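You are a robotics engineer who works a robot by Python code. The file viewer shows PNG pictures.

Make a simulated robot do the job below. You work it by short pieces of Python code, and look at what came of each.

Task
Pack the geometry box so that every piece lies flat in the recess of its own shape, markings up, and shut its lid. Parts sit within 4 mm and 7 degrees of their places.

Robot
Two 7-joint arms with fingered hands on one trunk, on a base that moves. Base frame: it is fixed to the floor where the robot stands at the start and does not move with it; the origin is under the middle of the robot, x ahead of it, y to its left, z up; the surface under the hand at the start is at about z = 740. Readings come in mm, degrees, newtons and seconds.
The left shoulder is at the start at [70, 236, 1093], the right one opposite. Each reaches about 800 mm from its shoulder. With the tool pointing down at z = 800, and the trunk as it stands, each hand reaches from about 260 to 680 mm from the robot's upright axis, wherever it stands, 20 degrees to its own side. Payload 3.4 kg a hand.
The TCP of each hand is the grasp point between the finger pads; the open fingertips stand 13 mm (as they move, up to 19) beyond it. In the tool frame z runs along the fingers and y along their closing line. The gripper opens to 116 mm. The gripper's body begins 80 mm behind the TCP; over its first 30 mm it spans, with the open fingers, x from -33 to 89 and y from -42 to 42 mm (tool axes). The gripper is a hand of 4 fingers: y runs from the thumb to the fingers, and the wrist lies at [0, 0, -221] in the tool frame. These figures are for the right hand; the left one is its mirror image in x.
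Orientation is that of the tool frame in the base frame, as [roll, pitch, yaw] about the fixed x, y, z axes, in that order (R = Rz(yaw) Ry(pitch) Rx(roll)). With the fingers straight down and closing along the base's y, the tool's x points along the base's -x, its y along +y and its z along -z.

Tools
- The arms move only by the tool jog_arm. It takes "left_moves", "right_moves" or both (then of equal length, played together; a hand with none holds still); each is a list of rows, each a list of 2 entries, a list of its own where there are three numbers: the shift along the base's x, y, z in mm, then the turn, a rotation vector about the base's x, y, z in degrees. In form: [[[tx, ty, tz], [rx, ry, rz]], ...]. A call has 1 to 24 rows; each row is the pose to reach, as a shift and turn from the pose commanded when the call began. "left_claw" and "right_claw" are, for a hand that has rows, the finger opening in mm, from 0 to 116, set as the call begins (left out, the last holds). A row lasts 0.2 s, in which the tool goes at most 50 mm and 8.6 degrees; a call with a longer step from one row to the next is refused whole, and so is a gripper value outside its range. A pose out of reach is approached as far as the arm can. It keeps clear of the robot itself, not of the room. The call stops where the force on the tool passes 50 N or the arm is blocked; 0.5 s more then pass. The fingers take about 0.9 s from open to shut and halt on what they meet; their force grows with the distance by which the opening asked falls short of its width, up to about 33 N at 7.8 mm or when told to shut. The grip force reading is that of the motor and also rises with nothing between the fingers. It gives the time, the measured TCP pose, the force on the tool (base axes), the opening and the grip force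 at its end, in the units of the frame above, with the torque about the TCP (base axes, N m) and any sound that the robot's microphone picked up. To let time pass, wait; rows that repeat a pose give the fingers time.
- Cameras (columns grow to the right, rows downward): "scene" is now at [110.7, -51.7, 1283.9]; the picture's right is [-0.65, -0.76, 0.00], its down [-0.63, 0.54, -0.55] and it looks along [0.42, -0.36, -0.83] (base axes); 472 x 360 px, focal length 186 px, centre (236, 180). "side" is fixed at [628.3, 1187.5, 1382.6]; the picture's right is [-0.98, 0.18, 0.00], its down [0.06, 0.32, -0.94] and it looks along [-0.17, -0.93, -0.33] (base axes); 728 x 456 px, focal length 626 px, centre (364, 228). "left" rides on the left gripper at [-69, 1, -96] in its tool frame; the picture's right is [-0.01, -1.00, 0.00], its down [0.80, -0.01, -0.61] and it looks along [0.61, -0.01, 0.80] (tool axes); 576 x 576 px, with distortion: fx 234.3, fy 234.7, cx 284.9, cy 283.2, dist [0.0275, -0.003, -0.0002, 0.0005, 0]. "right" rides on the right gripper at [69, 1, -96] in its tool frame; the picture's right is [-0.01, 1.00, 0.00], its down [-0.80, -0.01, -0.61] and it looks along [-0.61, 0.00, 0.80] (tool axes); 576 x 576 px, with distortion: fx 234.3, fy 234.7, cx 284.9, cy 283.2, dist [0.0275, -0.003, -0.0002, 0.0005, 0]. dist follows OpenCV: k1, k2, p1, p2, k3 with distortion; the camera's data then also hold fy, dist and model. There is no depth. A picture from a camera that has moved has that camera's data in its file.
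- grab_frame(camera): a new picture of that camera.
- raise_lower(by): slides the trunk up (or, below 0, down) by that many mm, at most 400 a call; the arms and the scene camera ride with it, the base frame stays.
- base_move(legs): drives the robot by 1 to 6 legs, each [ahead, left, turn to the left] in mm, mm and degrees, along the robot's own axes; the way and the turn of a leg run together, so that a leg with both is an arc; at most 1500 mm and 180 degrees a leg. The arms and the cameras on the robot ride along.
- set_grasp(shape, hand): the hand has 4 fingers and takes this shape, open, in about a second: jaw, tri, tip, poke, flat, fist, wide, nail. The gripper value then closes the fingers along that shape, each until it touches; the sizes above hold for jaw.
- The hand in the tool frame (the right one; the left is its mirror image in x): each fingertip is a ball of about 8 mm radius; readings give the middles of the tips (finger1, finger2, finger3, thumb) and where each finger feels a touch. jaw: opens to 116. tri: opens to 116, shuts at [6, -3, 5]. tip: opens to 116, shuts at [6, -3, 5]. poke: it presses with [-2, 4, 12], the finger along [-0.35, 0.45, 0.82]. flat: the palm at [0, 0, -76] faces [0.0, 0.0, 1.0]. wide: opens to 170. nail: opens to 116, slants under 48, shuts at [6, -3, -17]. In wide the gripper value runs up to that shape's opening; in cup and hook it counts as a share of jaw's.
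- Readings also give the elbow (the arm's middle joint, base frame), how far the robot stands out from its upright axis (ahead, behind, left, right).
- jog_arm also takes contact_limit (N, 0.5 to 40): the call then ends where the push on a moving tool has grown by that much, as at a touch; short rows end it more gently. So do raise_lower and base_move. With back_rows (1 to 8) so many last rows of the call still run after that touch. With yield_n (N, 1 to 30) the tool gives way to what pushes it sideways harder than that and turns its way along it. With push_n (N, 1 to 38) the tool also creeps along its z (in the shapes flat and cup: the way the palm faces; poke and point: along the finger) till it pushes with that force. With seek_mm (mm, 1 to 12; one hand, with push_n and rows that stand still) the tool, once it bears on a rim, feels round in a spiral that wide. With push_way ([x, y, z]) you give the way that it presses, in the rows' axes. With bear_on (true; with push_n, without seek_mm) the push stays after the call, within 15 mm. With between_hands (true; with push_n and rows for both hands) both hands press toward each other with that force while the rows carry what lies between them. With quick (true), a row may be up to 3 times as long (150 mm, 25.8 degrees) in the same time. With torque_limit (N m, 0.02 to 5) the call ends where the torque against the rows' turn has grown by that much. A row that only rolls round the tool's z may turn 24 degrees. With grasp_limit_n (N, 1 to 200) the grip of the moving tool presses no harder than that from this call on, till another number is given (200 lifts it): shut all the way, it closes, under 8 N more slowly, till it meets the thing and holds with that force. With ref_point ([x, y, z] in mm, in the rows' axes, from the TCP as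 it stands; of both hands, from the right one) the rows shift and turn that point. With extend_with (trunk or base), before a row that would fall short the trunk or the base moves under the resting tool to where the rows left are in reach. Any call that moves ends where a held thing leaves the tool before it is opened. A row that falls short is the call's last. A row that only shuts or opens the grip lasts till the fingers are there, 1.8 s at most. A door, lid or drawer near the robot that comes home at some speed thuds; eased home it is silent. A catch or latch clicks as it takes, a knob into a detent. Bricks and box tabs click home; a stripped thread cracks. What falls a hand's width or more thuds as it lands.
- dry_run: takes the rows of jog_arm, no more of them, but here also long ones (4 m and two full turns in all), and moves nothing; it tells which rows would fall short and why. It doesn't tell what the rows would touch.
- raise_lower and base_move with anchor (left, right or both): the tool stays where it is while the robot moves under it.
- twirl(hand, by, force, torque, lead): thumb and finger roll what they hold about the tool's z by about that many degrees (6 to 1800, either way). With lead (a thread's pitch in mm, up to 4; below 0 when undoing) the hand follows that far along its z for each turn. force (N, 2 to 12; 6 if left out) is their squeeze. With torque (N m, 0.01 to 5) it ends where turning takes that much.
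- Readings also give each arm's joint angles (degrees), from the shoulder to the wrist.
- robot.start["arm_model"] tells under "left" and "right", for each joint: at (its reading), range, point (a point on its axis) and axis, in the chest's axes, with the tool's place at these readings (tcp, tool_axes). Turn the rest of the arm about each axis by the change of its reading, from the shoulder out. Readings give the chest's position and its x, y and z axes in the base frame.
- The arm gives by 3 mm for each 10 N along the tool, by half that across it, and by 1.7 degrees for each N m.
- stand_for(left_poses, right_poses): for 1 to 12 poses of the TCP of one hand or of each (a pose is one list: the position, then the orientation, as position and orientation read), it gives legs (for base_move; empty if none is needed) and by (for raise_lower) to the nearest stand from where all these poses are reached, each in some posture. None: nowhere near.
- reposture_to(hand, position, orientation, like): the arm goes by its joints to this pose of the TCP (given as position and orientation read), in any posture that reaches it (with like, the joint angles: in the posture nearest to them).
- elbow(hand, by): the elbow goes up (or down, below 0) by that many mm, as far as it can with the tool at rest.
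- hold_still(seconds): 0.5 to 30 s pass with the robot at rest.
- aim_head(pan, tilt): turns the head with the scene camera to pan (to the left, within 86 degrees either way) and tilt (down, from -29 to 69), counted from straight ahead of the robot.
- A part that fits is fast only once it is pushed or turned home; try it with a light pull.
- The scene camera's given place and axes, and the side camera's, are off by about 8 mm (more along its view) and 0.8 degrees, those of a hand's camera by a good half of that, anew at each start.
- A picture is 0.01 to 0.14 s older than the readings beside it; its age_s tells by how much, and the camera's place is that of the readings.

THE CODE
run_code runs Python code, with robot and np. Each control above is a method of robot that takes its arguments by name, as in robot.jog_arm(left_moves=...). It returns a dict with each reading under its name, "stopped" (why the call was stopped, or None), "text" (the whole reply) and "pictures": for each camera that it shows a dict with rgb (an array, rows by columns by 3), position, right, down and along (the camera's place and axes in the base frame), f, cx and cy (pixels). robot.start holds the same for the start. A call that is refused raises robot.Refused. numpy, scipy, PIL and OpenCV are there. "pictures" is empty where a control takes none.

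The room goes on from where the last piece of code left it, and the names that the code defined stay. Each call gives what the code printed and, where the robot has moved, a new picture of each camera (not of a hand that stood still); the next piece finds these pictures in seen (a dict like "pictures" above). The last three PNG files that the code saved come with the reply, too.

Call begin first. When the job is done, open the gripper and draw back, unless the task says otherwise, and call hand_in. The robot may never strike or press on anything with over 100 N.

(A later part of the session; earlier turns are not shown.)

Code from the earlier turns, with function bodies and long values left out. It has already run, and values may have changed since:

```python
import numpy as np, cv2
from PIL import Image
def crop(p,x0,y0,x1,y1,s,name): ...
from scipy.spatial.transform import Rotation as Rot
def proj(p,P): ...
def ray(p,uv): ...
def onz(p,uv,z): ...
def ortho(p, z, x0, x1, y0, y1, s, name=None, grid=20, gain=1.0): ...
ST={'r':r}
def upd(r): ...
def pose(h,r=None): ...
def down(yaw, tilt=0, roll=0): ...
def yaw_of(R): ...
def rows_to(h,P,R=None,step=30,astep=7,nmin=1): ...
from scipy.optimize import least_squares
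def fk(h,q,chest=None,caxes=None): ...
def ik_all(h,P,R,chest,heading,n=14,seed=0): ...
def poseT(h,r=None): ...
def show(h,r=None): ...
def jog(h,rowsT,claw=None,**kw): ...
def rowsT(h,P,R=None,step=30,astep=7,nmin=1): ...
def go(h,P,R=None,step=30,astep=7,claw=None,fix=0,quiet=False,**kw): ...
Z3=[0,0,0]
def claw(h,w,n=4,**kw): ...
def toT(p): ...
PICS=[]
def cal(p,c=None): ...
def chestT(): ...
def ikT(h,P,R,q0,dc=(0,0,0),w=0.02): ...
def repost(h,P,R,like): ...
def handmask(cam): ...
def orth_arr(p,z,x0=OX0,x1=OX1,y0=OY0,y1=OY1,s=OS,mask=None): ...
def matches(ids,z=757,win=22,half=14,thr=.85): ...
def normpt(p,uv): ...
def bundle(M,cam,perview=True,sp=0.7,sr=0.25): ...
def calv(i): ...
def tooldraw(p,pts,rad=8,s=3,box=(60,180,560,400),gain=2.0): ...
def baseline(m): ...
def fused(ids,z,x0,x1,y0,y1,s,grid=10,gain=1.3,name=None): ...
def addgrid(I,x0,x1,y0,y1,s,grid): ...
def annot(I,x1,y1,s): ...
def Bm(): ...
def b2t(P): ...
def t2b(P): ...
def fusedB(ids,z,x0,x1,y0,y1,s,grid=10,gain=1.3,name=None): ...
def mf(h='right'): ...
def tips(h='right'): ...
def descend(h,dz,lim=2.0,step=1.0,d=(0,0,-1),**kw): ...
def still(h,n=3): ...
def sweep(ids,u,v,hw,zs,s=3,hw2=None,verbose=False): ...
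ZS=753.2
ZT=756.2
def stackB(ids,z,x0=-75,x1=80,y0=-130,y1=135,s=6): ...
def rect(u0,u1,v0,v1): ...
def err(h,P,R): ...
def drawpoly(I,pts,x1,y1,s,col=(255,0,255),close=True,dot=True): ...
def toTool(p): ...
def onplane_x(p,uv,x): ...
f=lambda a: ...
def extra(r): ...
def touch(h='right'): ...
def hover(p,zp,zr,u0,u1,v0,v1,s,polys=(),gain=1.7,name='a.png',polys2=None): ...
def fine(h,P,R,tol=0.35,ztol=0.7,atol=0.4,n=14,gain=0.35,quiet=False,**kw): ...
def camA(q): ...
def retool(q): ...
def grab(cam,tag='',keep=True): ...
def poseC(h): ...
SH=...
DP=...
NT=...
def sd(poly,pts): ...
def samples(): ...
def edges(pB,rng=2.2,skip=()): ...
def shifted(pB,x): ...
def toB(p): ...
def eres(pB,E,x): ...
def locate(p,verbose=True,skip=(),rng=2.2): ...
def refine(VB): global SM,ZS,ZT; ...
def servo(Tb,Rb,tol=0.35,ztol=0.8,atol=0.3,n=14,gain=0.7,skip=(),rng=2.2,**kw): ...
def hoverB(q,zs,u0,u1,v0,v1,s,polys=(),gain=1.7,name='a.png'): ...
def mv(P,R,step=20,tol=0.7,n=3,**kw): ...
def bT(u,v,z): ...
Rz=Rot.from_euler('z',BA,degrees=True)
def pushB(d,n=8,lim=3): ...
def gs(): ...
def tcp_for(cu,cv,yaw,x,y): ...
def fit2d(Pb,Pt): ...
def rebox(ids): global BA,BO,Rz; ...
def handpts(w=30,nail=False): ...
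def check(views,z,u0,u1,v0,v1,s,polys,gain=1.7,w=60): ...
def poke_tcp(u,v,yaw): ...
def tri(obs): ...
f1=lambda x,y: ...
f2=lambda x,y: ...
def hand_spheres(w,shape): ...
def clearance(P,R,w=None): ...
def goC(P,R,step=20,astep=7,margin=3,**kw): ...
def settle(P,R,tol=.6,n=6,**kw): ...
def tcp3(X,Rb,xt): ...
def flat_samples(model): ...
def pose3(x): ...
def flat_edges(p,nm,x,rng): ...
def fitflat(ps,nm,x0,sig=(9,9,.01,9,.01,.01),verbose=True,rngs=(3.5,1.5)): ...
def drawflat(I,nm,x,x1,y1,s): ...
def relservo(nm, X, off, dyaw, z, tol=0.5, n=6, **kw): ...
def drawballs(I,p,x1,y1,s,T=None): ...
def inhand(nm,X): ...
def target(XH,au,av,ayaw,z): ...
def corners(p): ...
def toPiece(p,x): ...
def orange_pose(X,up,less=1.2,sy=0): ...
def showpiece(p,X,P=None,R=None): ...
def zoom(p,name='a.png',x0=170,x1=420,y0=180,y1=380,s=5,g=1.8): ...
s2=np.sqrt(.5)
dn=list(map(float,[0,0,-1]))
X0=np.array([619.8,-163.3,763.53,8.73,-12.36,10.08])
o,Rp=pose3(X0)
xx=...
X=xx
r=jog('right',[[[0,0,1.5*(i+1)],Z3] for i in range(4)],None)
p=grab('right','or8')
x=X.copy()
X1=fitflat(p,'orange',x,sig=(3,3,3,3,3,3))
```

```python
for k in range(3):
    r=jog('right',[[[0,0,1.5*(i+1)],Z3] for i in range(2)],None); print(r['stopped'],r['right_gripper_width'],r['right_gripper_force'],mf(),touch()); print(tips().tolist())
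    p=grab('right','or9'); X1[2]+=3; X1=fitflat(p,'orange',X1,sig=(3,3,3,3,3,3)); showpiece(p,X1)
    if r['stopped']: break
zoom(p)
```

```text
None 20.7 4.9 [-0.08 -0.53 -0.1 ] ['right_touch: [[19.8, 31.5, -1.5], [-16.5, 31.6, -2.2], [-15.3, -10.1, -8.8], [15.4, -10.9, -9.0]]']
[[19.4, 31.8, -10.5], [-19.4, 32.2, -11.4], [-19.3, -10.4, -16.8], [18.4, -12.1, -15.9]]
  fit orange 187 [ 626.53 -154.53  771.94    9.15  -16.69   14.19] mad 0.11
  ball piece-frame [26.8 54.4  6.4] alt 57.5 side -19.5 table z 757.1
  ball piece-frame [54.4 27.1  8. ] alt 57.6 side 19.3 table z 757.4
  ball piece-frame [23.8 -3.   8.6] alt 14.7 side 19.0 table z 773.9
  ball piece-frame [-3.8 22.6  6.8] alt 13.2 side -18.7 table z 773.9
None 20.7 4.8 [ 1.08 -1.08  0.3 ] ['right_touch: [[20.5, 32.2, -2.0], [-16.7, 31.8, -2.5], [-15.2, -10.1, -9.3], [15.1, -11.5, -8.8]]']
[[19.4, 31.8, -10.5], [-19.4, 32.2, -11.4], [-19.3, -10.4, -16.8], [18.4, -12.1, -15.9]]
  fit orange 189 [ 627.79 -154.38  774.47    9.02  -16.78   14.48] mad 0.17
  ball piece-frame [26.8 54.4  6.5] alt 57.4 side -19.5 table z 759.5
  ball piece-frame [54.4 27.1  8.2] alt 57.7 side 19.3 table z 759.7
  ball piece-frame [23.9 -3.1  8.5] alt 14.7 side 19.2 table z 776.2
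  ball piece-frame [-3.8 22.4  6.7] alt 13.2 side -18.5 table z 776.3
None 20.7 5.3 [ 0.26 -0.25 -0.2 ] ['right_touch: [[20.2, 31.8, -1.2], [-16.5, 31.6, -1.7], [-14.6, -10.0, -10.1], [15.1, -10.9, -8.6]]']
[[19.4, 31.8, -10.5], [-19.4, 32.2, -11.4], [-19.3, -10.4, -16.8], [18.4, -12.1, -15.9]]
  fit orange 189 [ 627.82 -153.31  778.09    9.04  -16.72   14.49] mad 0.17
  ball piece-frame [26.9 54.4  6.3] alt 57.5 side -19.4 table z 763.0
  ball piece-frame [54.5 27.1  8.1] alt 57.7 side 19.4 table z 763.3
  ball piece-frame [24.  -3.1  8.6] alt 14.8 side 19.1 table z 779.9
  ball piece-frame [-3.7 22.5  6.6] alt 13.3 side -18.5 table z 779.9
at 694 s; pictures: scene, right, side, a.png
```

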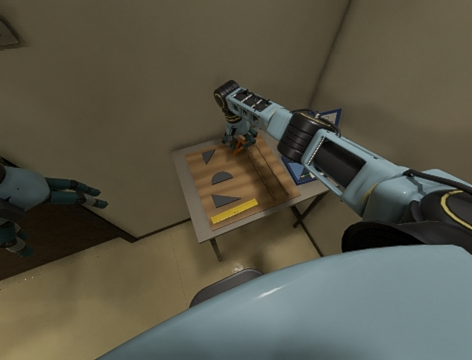

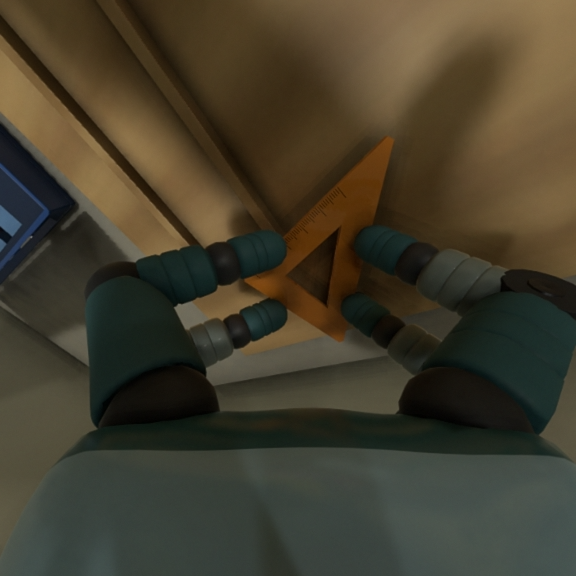

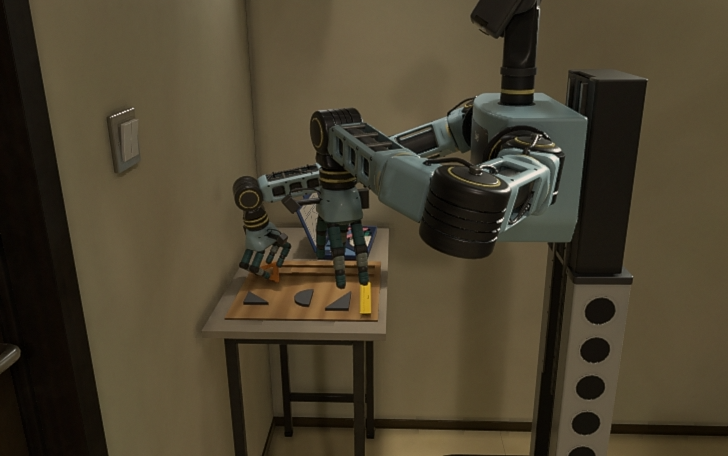

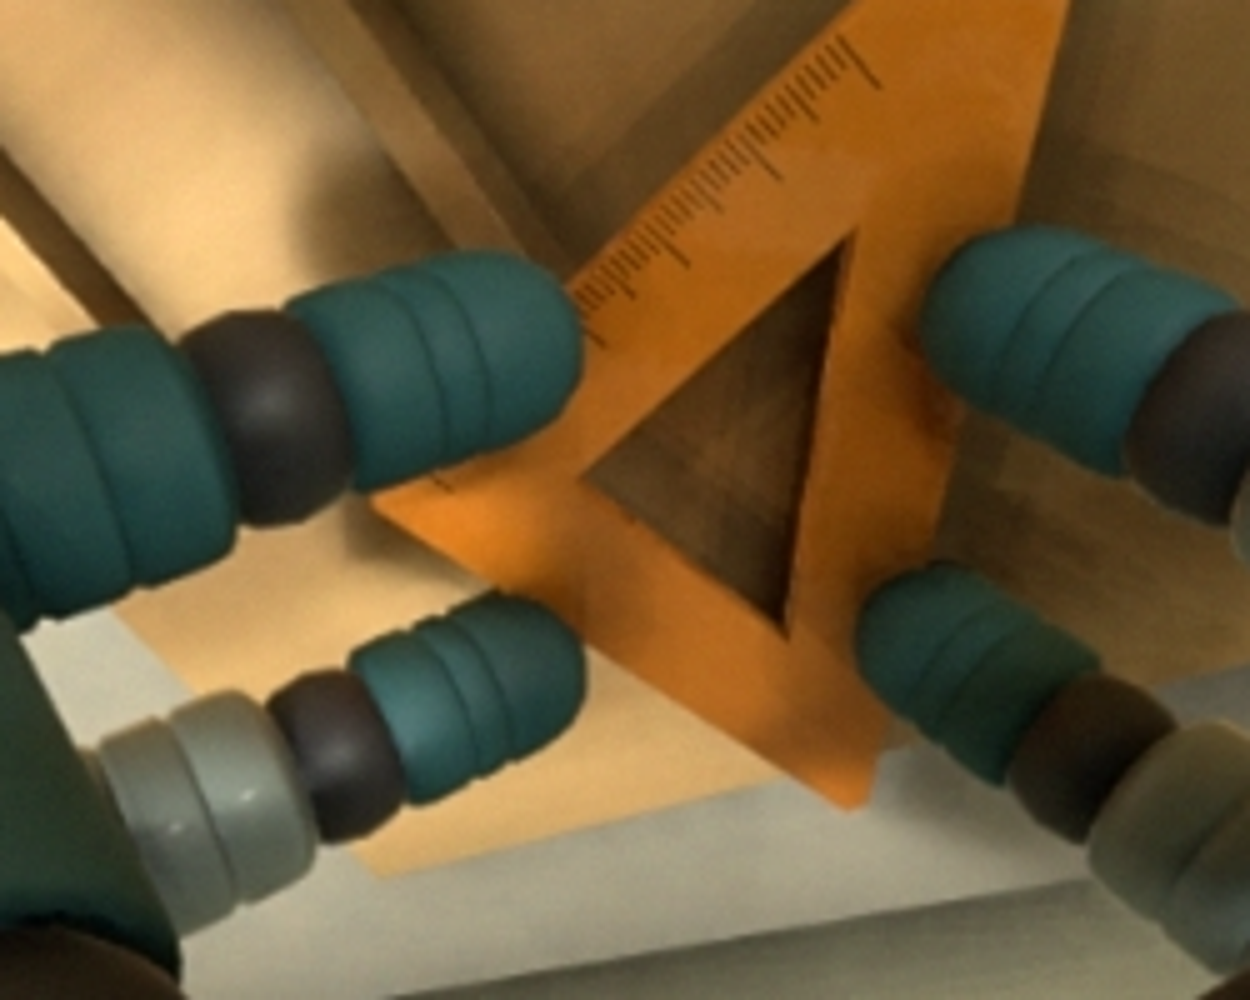

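```python
def X2tool(p,X):
    o,Rp=pose3(X); Rt=down(90)*p['R'].inv(); o2=Rt.apply(o-p['tcp']); R2=Rt*Rp
    f=lambda x:((Rot.from_rotvec([x[1],x[2],0],degrees=True)*Rot.from_euler('z',x[0],degrees=True))*R2.inv()).as_rotvec(degrees=True)
    a=np.degrees(np.arctan2(*R2.apply([1,0,0])[[1,0]])); x=least_squares(f,[a,0,0]).x
    return np.r_[o2,x]
XH=X2tool(p,X1); print(XH.round(2))
for k in range(3):
    p=grab('right','inhand'); print('t',ST['r']['time'],end=''); XH=fitflat(toTool(p),'orange',XH,sig=(9,9,5,9,5,5))
    if k<2: r=upd(robot.hold_still(seconds=5)); print(r['right_gripper_width'],r['right_gripper_force'],touch())
zoom(p)
```

```text
[-26.05  -0.02  10.42 -44.91   1.28   6.59]
t 694.3  fit orange 184 [-25.94   0.14  10.69 -45.01   1.1    7.02] mad 0.14
20.7 5.5 ['right_touch: [[20.0, 32.3, -2.2], [-17.3, 32.4, -2.2], [-14.4, -9.7, -8.5], [14.9, -11.2, -8.7]]']
t 699.3  fit orange 185 [-25.96   0.04  10.56 -44.97   1.14   6.84] mad 0.14
20.7 4.9 ['right_touch: [[20.0, 32.6, -1.9], [-17.5, 31.5, -2.2], [-15.5, -10.0, -9.3], [15.2, -10.8, -8.9]]']
t 704.3  fit orange 188 [-25.92   0.02  10.54 -44.98   1.09   6.92] mad 0.16
at 704 s; pictures: scene, side, a.png
```

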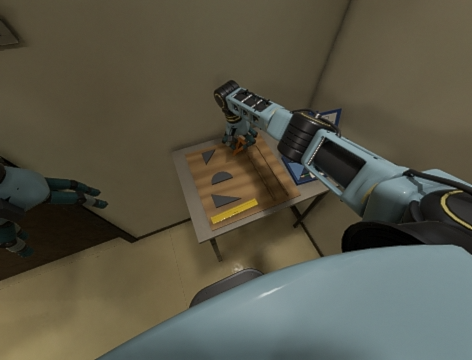

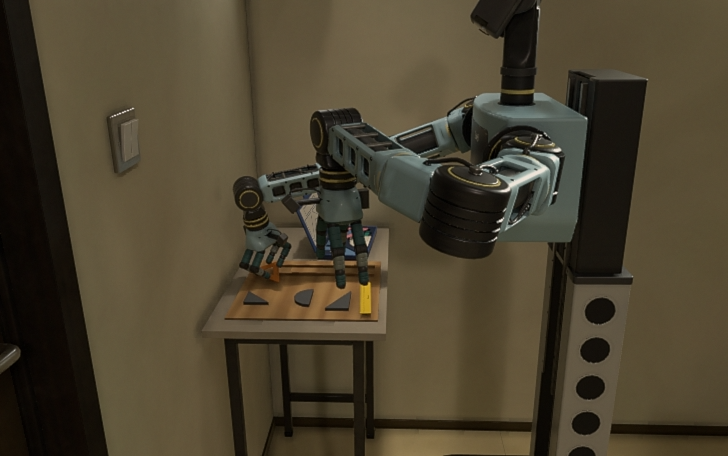

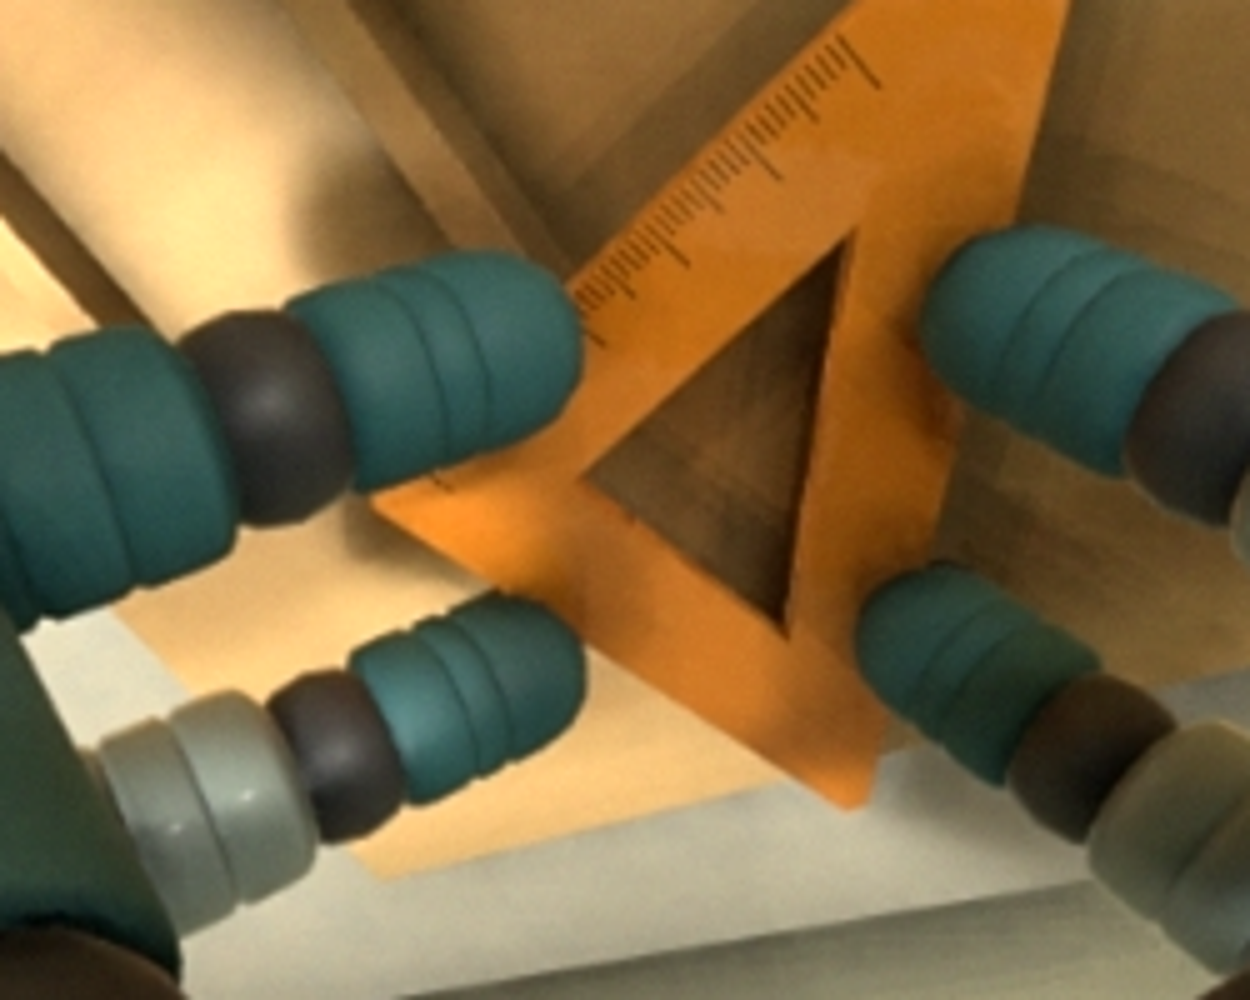

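```python
def target3(XH,Xb):
    o2,R2=pose3(XH); o,Rp=pose3(Xb); Rh=Rp*R2.inv()*down(90); return o-(Rh*down(90).inv()).apply(o2),Rh
def held(q,XH):
    o2,R2=pose3(XH); M=q['R']*down(90).inv(); o=q['tcp']+M.apply(o2); R=M*R2
    f=lambda x:((Rot.from_rotvec([x[1],x[2],0],degrees=True)*Rot.from_euler('z',x[0],degrees=True))*R.inv()).as_rotvec(degrees=True)
    a=np.degrees(np.arctan2(*R.apply([1,0,0])[[1,0]])); return np.r_[o,least_squares(f,[a,0,0]).x]
for tl in [0,4,8]:
    Tb,Rb=target3(XH,[31.2,113.7,760.5-tl*.25,180,-tl*.707,tl*.707]); P=bT(*Tb); R=Rz*Rb
    print(tl,Tb.round(1),yaw_of(Rb),Rb.apply([0,0,-1]).round(2),np.round(clearance(P,R,60),1))
r=jog('right',[[[0,0,7*(i+1)],Z3] for i in range(4)],None); print(r['stopped'],touch())
r=mv([560,-130,800],down(125),step=14,n=0)
XH=fitflat(toTool(grab('right','inhand')),'orange',XH,sig=(9,9,5,9,5,5))
```

```text
0 [ 12.   94.7 753.2] -45.08233794589871 [0.1  0.07 0.99] [  0.2 176.7 176.7]
4 [ 11.7  94.4 754.1] -45.15776956057157 [0.15 0.12 0.98] [ -1.7 180.8 171.9]
8 [ 11.4  94.2 755. ] -45.2324322336781 [0.2  0.17 0.97] [ -2.4 184.9 167.1]
None ['right_touch: [[20.4, 32.2, -1.9], [-17.1, 31.2, -1.5], [-14.8, -9.7, -8.1], [15.3, -10.7, -8.8]]']
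at [ 562.7 -130.   798.4] yaw 125.2 F [ 0.46 -0.61 -0.4 ] w 20.7 q [ 43  40 -45  91  56 -99  -1] ev -279 ['right_touch: [[18.9, 33.6, -1.8], [-17.1, 32.6, -1.9], [-15.2, -9.9, -8.8], [15.2, -9.9, -9.1]]']
  fit orange 169 [-24.72   0.06  12.15 -45.23  -0.01   9.87] mad 0.10
at 708 s; pictures: scene, right, side
```

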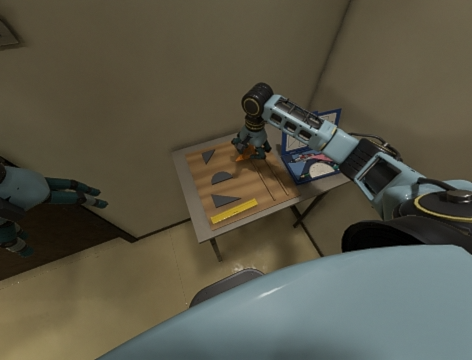

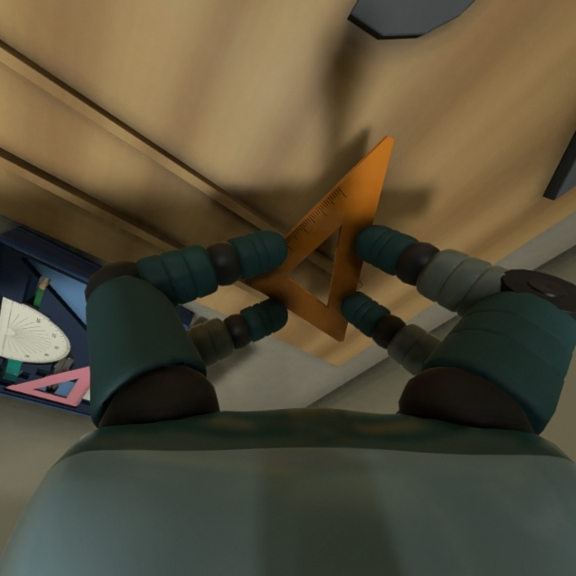

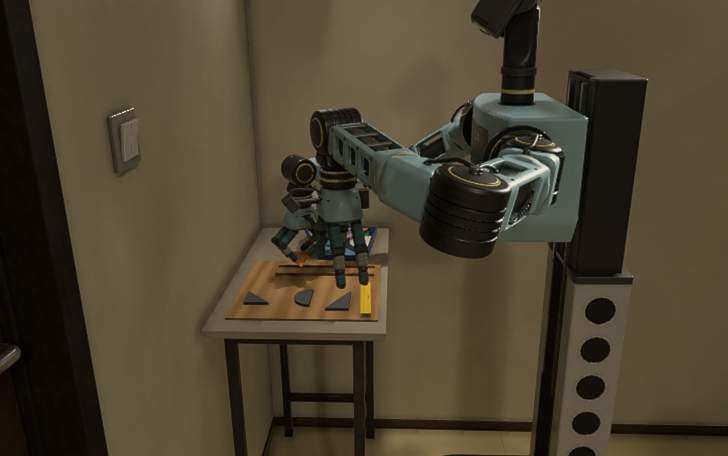

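```python
print(DP.keys(), NT if not isinstance(NT,dict) else {k:np.round(v,1).tolist() for k,v in NT.items()})
print([(p['id'],p.get('tag')) for p in PICS if p.get('tag')=='after'][-6:])
ids=[p['id'] for p in PICS if p.get('tag')=='after'][-2:]
out=[]
for i in ids:
    q=locate(cal(PICS[i])); I=ortho(q,ZT,-75,80,-125,130,4,None,10,1.8)
    for pl in [SH['orange'],SH['ruler']]: drawpoly(I,pl,80,130,4)
    out.append(np.array(I))
Image.fromarray(np.vstack(out)).save('a.png')
```

```text
dict_keys(['pencil', 'case', 'divider', 'compass', 'eraser']) [array([[-51.64215271,  43.58454653],
       [-51.72631019,  58.99989294],
       [-23.67698599,  58.99999495],
       [-23.67300987,  43.66015417]]), array([[-54. , -66.3],
       [-54. , -50.6],
       [-22. , -50.6],
       [-22. , -66.3]]), array([[-17.59998901, -49.85597881],
       [-17.60001317, -33.82489893],
       [ 16.97226338, -33.82253334],
       [ 16.93750293, -49.85643745]]), array([[14.01829152, 37.86381685],
       [13.9775423 , 53.79508829],
       [60.99984734, 54.00289252],
       [60.99998186, 37.90795458]]), array([[ 21.92674033, -75.70762935],
       [ 21.67798208, -59.58805207],
       [ 61.29986205, -59.53301003],
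       [ 61.30003863, -75.73596176]])]
[(178, 'after'), (179, 'after'), (193, 'after'), (194, 'after'), (217, 'after'), (218, 'after')]
  locate n 155 shift [-0.42  1.13 -1.31 -0.12] mad 0.08
  locate n 303 shift [-0.63  1.51 -1.37 -0.11] mad 0.08
at 708 s; pictures: a.png
```

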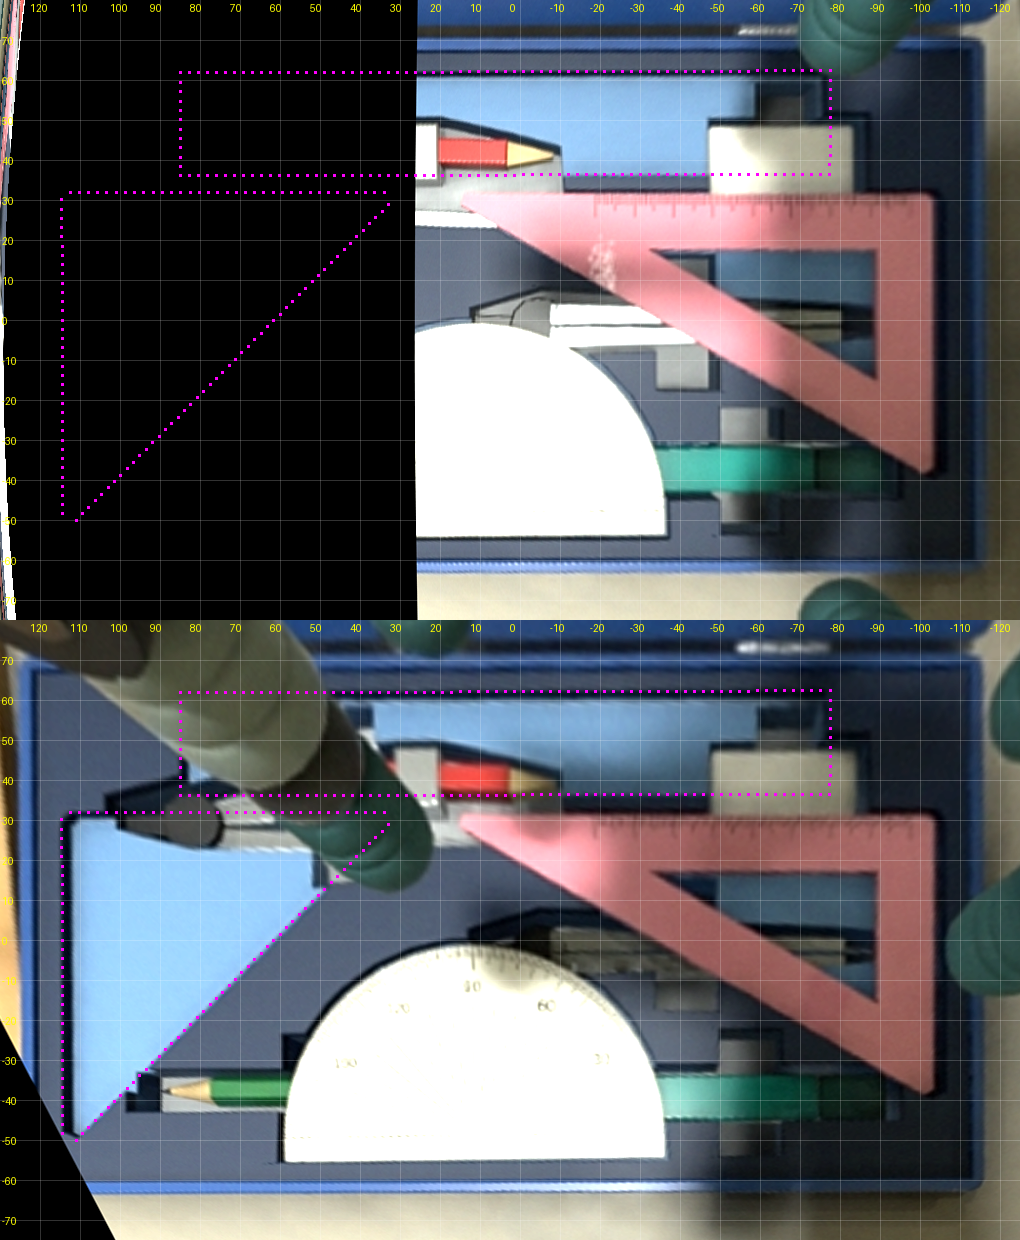

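```python
for P,yw in [([510,-130,800],70),([480,-140,800],10),([470,-170,800],-50.3)]:
    r=mv(P,down(yw),step=15,n=0)
    XH=fitflat(toTool(grab('right','inhand')),'orange',XH,sig=(9,9,5,9,5,5))
    if r['stopped']: break
```

```text
at [ 508.4 -128.8  801.2] yaw 70.0 F [ 0.66  0.67 -0.3 ] w 20.7 q [  31   43  -36  106   52 -104   58] ev -299 ['right_touch: [[20.0, 33.2, -1.9], [-17.7, 33.2, -1.6], [-15.0, -10.5, -8.5], [14.6, -9.5, -8.7]]']
  fit orange 170 [-24.28  -0.13  11.79 -45.54  -0.39  10.48] mad 0.12
at [ 479.8 -140.3  800.3] yaw 10.2 F [-0.37 -0.19  0.3 ] w 20.7 q [  23   46  -30  112   53 -105  118] ev -307 ['right_touch: [[20.4, 32.3, -1.8], [-17.3, 32.5, -2.3], [-15.8, -10.4, -9.1], [14.8, -9.9, -9.2]]']
  fit orange 170 [-24.51  -0.22  11.74 -45.37   0.15  10.04] mad 0.14
at [ 470.9 -167.8  802.4] yaw -50.5 F [-0.17 -0.14 -0.2 ] w 20.7 q [  15   45  -19  114   50 -107  173] ev -306 ['right_touch: [[20.1, 32.6, -1.4], [-16.7, 32.7, -2.1], [-14.6, -9.9, -9.4], [15.0, -9.9, -8.4]]']
  fit orange 174 [-24.61  -0.03  11.61 -45.47   0.18   9.98] mad 0.10
at 715 s; pictures: scene, right, side
```

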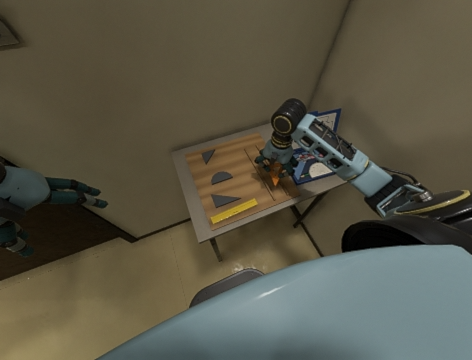

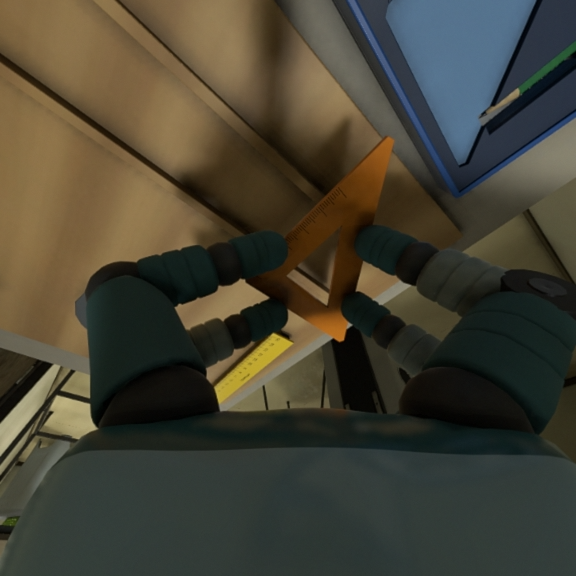

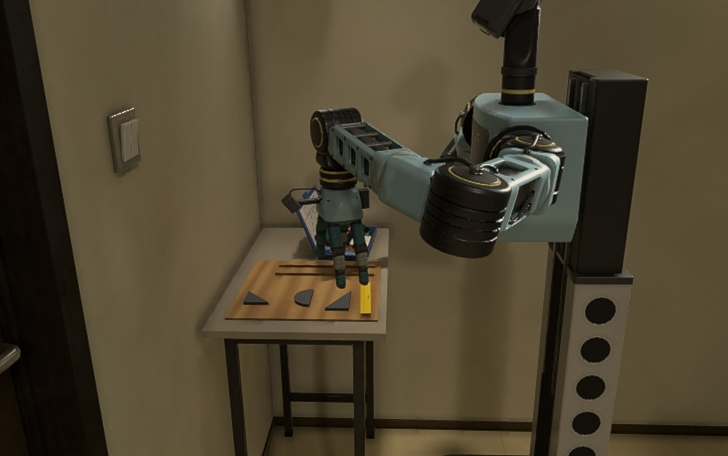

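```python
print([j['range'] for j in robot.start['arm_model']['right']['joints']] if 'joints' in robot.start['arm_model']['right'] else robot.start['arm_model']['right'])
for tl in [0,-4,-10]:
    Tb,Rb=target3(XH,[31.2,113.7,763-tl*1.,180,-tl*.707,tl*.707]); P=bT(*Tb); R=Rz*Rb
    print(tl,Tb.round(1),yaw_of(Rb),Rb.apply([0,0,-1]).round(2),np.round(clearance(P,R,21),1),np.round(clearance(P,R,42),1))
Tb,Rb=target3(XH,[29,111.5,792,180,4*.707,-4*.707])
r=mv(bT(*Tb),Rz*Rb,step=12,n=1)
p=grab('right','or_hover'); XH=fitflat(toTool(p),'orange',XH,sig=(9,9,5,9,5,5)); q=locate(p); print(q['tcp'].round(1),held(q,XH).round(1))
hoverB(q,[ZS],-70,60,10,135,7,[SH['orange']])
```

```text
{'at': [32.75, 141.04, -19.12, 127.86, -43.16, 82.22, 100.82], 'range': [[-66.0, 170.0], [-23.0, 147.0], [-147.0, 147.0], [2.0, 144.0], [-164.0, 164.0], [-115.0, 115.0], [-172.0, 172.0]], 'point': [[67.8, -167.7, 0.5], [67.8, -234.6, 0.6], [33.2, -286.1, 54.2], [-21.6, -413.6, 189.2], [79.3, -414.3, 197.1], [280.3, -376.2, 169.6], [280.5, -376.4, 114.6]], 'axis': [[0.0, -1.0, 0.0014], [-0.8399, -0.0008, -0.5427], [-0.422, -0.6278, 0.654], [-0.0472, 0.7357, 0.6757], [0.9738, 0.1845, -0.1328], [-0.1866, 0.9824, -0.003], [0.0031, -0.0025, -1.0]], 'slides': [False, False, False, False, False, False, False], 'tcp': [281.0, -376.8, -51.8], 'tool_axes': [[-1.0, 0.0011, -0.0031], [0.0012, 1.0, -0.0025], [0.0031, -0.0025, -1.0]]}
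0 [ 12.8  95.  755.8] -44.54739504399304 [0.12 0.12 0.98] [  4.6 181.9 172.5] [  1.4 181.9 172.5]
-4 [ 13.2  95.4 758. ] -44.53630770515414 [0.07 0.07 0.99] [  8.7 177.8 177.3] [  5.2 177.8 177.3]
-10 [ 14.   96.1 761.4] -44.523924896355844 [ 0. -0.  1.] [ 15.  171.8 184.5] [ 11.6 171.8 184.5]
at [ 480.3 -281.9  781.9] yaw -49.9 F [-0.29  0.33 -0.25] w 20.7 q [  14   52  -15   99   52 -104  156] ev -329 ['right_touch: [[19.8, 33.2, -1.9], [-16.5, 32.8, -1.6], [-15.5, -9.9, -9.8], [15.4, -10.0, -8.8]]']
  fit orange 176 [-24.93  -0.27  11.31 -45.19   0.66   9.09] mad 0.12
  locate n 92 shift [-0.88 -0.48  0.95 -0.04] mad 0.11
[ 10.6  91.6 782.9] [  28.7  110.3  791.4 -179.9    1.6   -2.4]
at 718 s; pictures: scene, right, side, a.png
```

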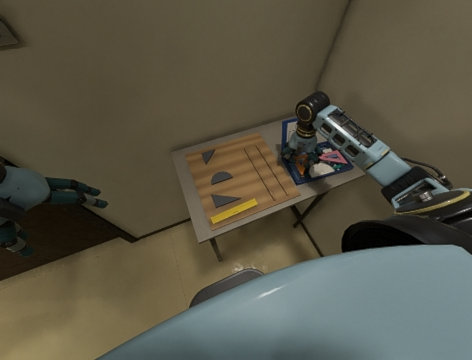

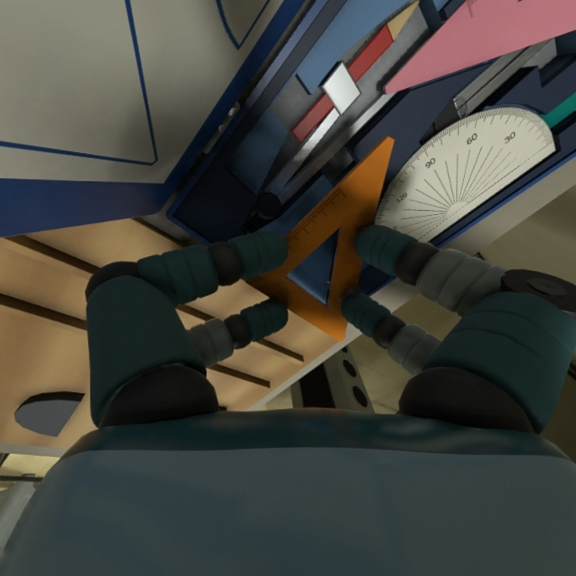

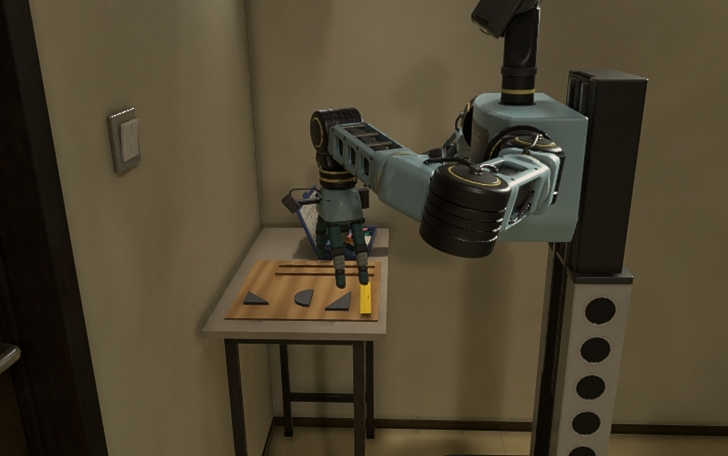

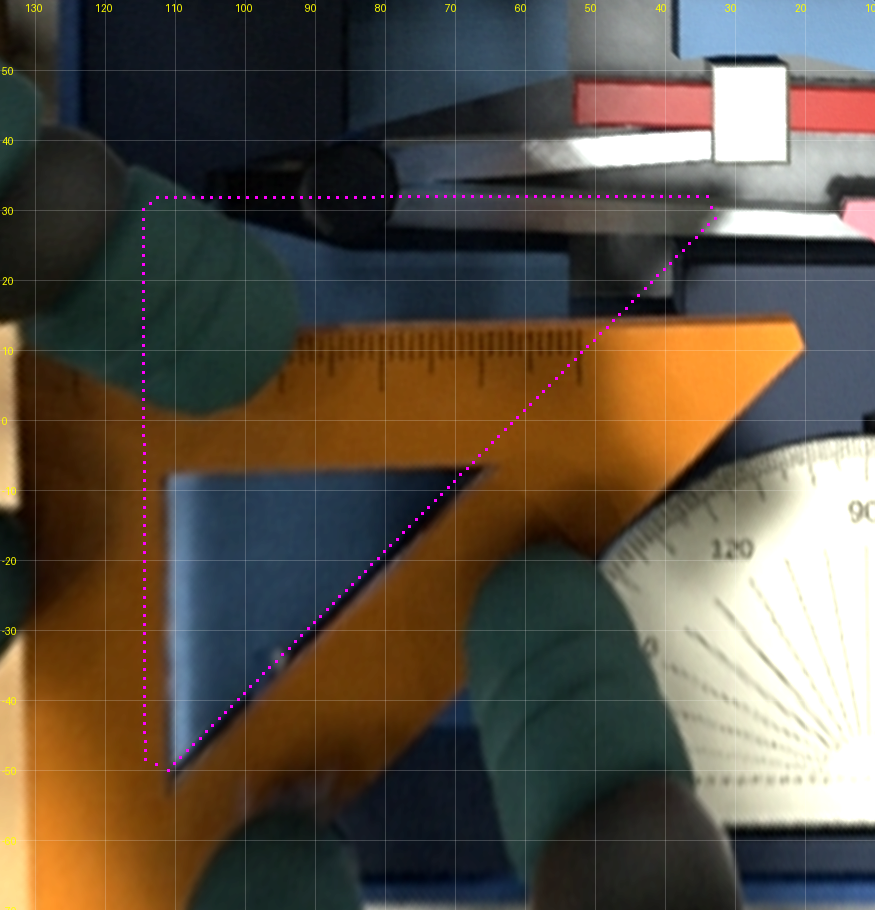

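```python
def state(tag='st'):
    global XH
    p=grab('right',tag); XH=fitflat(toTool(p),'orange',XH,sig=(9,9,5,9,5,5)); q=locate(p); print('  tcp',q['tcp'].round(1),'piece',held(q,XH).round(1),'w',ST['r']['right_gripper_width'],ST['r']['right_gripper_force'],touch()); return p,q
Rb=down(-44.7)
r=mv(bT(9,91.5,763),Rz*Rb,step=6,n=2,contact_limit=3)
p,q=state()
r=jog('right',[[Z3,Z3]]*6,None,grasp_limit_n=2.5); p,q=state()
zoom(p,g=2.5)
```

```text
at [ 477.7 -282.3  762.7] yaw -50.0 F [-0.17  0.07  0.11] w 20.7 q [  6  53  -9 101  54 -95 154] ev -336 ['right_touch: [[20.2, 33.0, -2.7], [-17.0, 32.6, -1.8], [-14.6, -10.1, -9.2], [15.4, -10.1, -10.1]]']
  fit orange 169 [-24.92  -0.22  11.46 -45.15   0.54   9.15] mad 0.10
  locate n 50 shift [-0.31 -0.88  0.2   0.1 ] mad 0.12
  tcp [  8.5  90.5 762.9] piece [ 25.8 108.4 774.4 180.2   6.1  -6.9] w 20.7 5.0 ['right_touch: [[20.2, 33.0, -2.7], [-17.0, 32.6, -1.8], [-14.6, -10.1, -9.2], [15.4, -10.1, -10.1]]']
  fit orange 168 [-24.7   -0.2   11.64 -45.11   0.52   9.42] mad 0.11
  locate n 50 shift [-0.39 -0.99  0.28  0.1 ] mad 0.14
  tcp [  8.5  90.2 763.1] piece [ 25.7 108.  774.7 180.2   6.4  -7. ] w 20.5 2.6 ['right_touch: [[20.0, 32.5, -1.7], [-16.9, 34.0, -1.9], [-14.9, -8.4, -9.2], [14.9, -10.2, -8.8]]']
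at 722 s; pictures: scene, right, side, a.png
```

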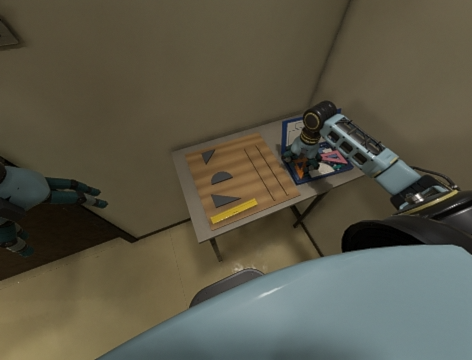

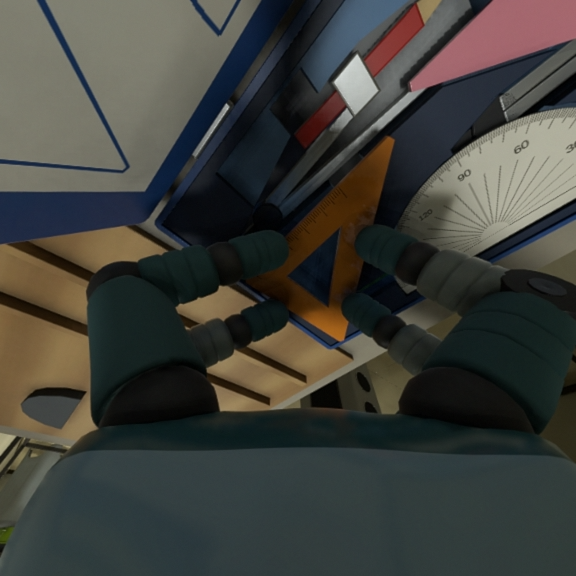

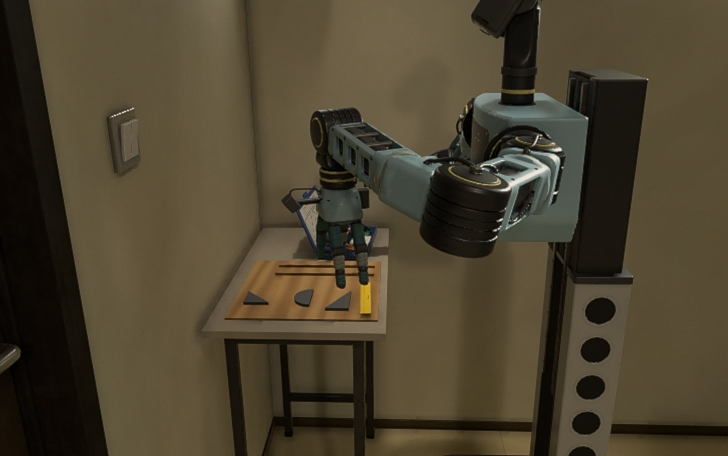

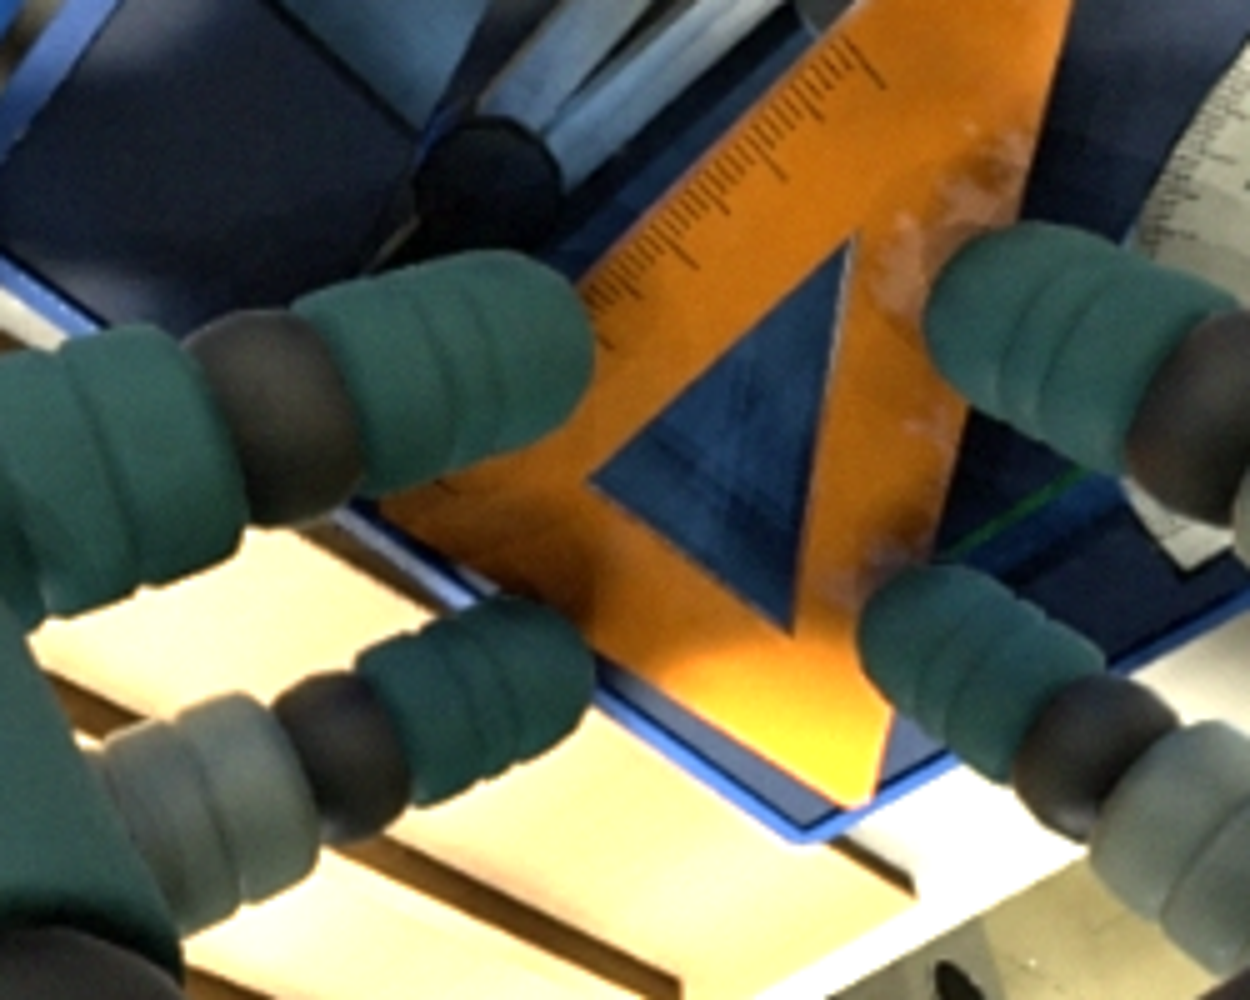

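```python
Tb,Rb=target3(XH,[31.0,113.5,767.0,180,5.3*.707,-5.3*.707]); print(Tb.round(1),Rb.apply([0,0,-1]).round(3),np.round(clearance(bT(*Tb),Rz*Rb,30),1), 'nail z',(Tb+Rb.apply([0,33,-1.3]))[2])
r=mv(bT(*Tb)+[0,0,1.5],Rz*Rb,step=3,n=0,contact_limit=3)
p,q=state()
Tb,Rb=target3(XH,[31.0,113.5,767.0,180,5.3*.707,-5.3*.707])
q=servo(Tb,Rb,tol=.4,ztol=.8,n=8,contact_limit=3)
p,q=state()
I=ortho(q,ZS,-70,70,10,135,7,None,10,2.2); drawpoly(I,SH['orange'],70,135,7); drawpoly(I,SH['ruler'],70,135,7); drawpoly(I,SH['prot'],70,135,7); I.save('a.png')
```

```text
[ 13.1  95.4 757.2] [0.057 0.045 0.997] [  8.3 175.  179.7] nail z 760.8334289726428
at [ 482.9 -276.8  758.2] yaw -50.0 F [-0.39  0.32 -0.5 ] w 20.5 q [ 12  51 -15  97  51 -99 155] ev -325 ['right_touch: [[19.0, 33.6, -2.2], [-16.6, 32.8, -2.0], [-15.3, -9.0, -9.0], [14.9, -10.2, -9.6]]']
  fit orange 172 [-24.54  -0.42  11.41 -45.2    0.34   9.52] mad 0.09
  locate n 37 shift [-1.1  -2.26 -0.13  0.06] mad 0.07
  tcp [ 12.4  95.1 758.1] piece [  30.   113.3  767.7 -179.9    3.9   -3.6] w 20.5 2.2 ['right_touch: [[19.0, 33.6, -2.2], [-16.6, 32.8, -2.0], [-15.3, -9.0, -9.0], [14.9, -10.2, -9.6]]']
  servo 8 [[0.5, 0.4, 0.3, -0.2], [0.2, -0.6, -0.4, 0.3], [0.7, 0.3, 1.2, 0.3], [0.6, 0.0, -0.1, -0.2], [-0.3, 0.2, -0.1, -0.1]] shift [-0.69 -1.31 -0.07  0.14]
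  fit orange 171 [-24.45  -0.39  11.44 -45.25   0.18   9.71] mad 0.10
  locate n 40 shift [-0.69 -1.31 -0.07  0.13] mad 0.08
  tcp [ 13.7  95.1 757.6] piece [ 31.3 113.2 767.2 180.    4.2  -3.6] w 20.5 2.5 ['right_touch: [[20.0, 32.2, -2.1], [-17.2, 33.5, -2.3], [-15.4, -8.9, -9.3], [15.4, -10.5, -9.4]]']
at 729 s; pictures: scene, right, side, a.png
```

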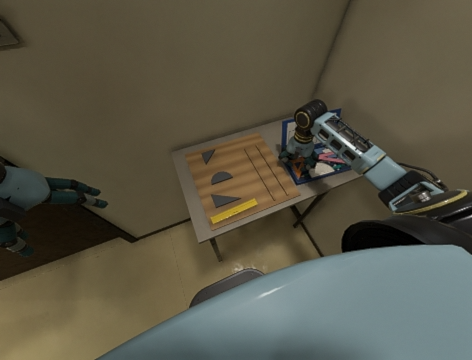

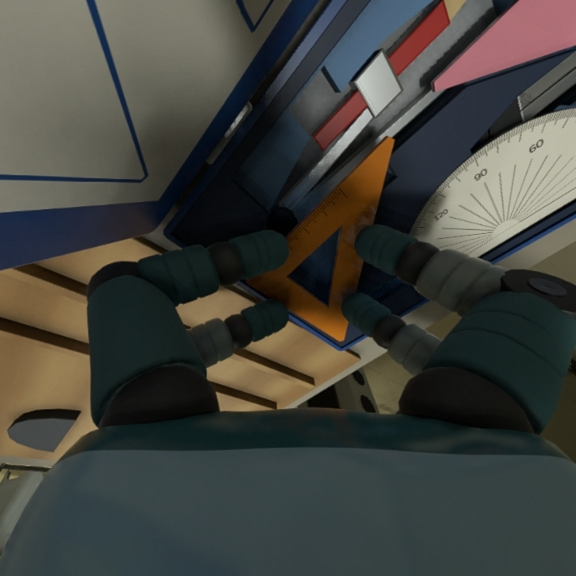

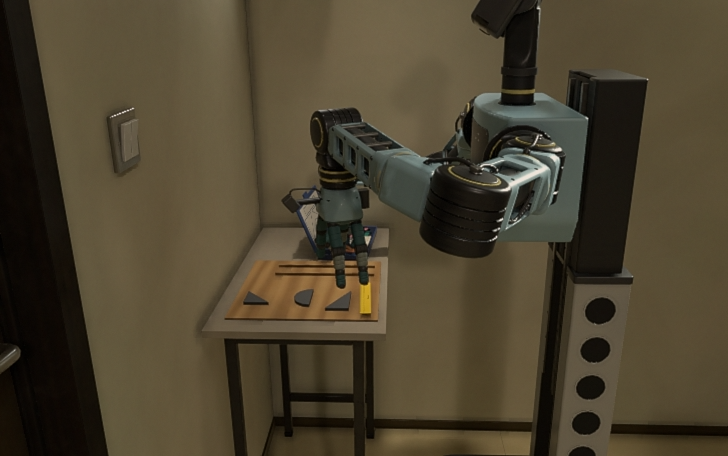

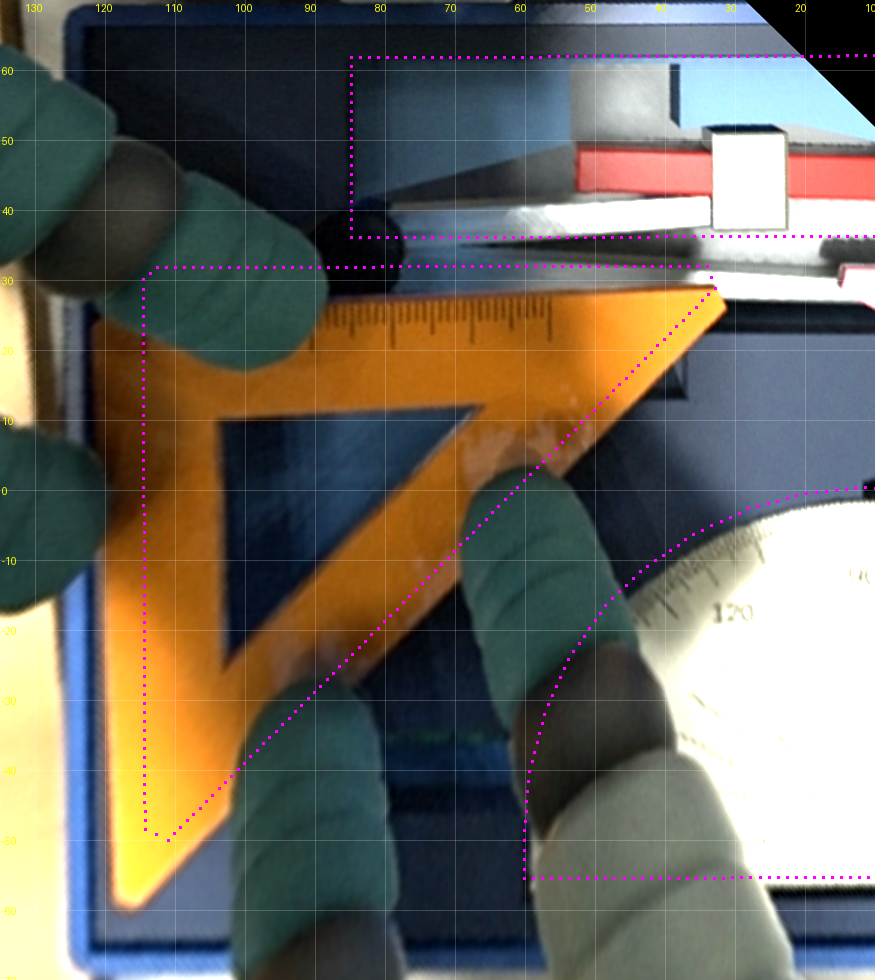

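```python
out=[]
RIM=[np.array([[-63.5,-118],[72,-118],[72,125],[-63.5,125]]),np.array([[-60,-115],[69,-115],[69,122],[-60,122]])]
def two(q):
    I=ortho(q,759.5,-70,80,-10,135,5,None,10,2.2)
    for pl in RIM: drawpoly(I,pl,80,135,5)
    J=ortho(q,756.6,-70,80,-10,135,5,None,10,1.3); drawpoly(J,SH['prot'],80,135,5); drawpoly(J,SH['pink'],80,135,5)
    return np.hstack([np.array(I),np.array(J)])
q2=locate(cal(PICS[218]))
Image.fromarray(np.vstack([two(q),two(q2)])).save('a.png')
```

```text
locate n 303 shift [-0.63  1.51 -1.37 -0.11] mad 0.08
at 729 s; pictures: a.png
```

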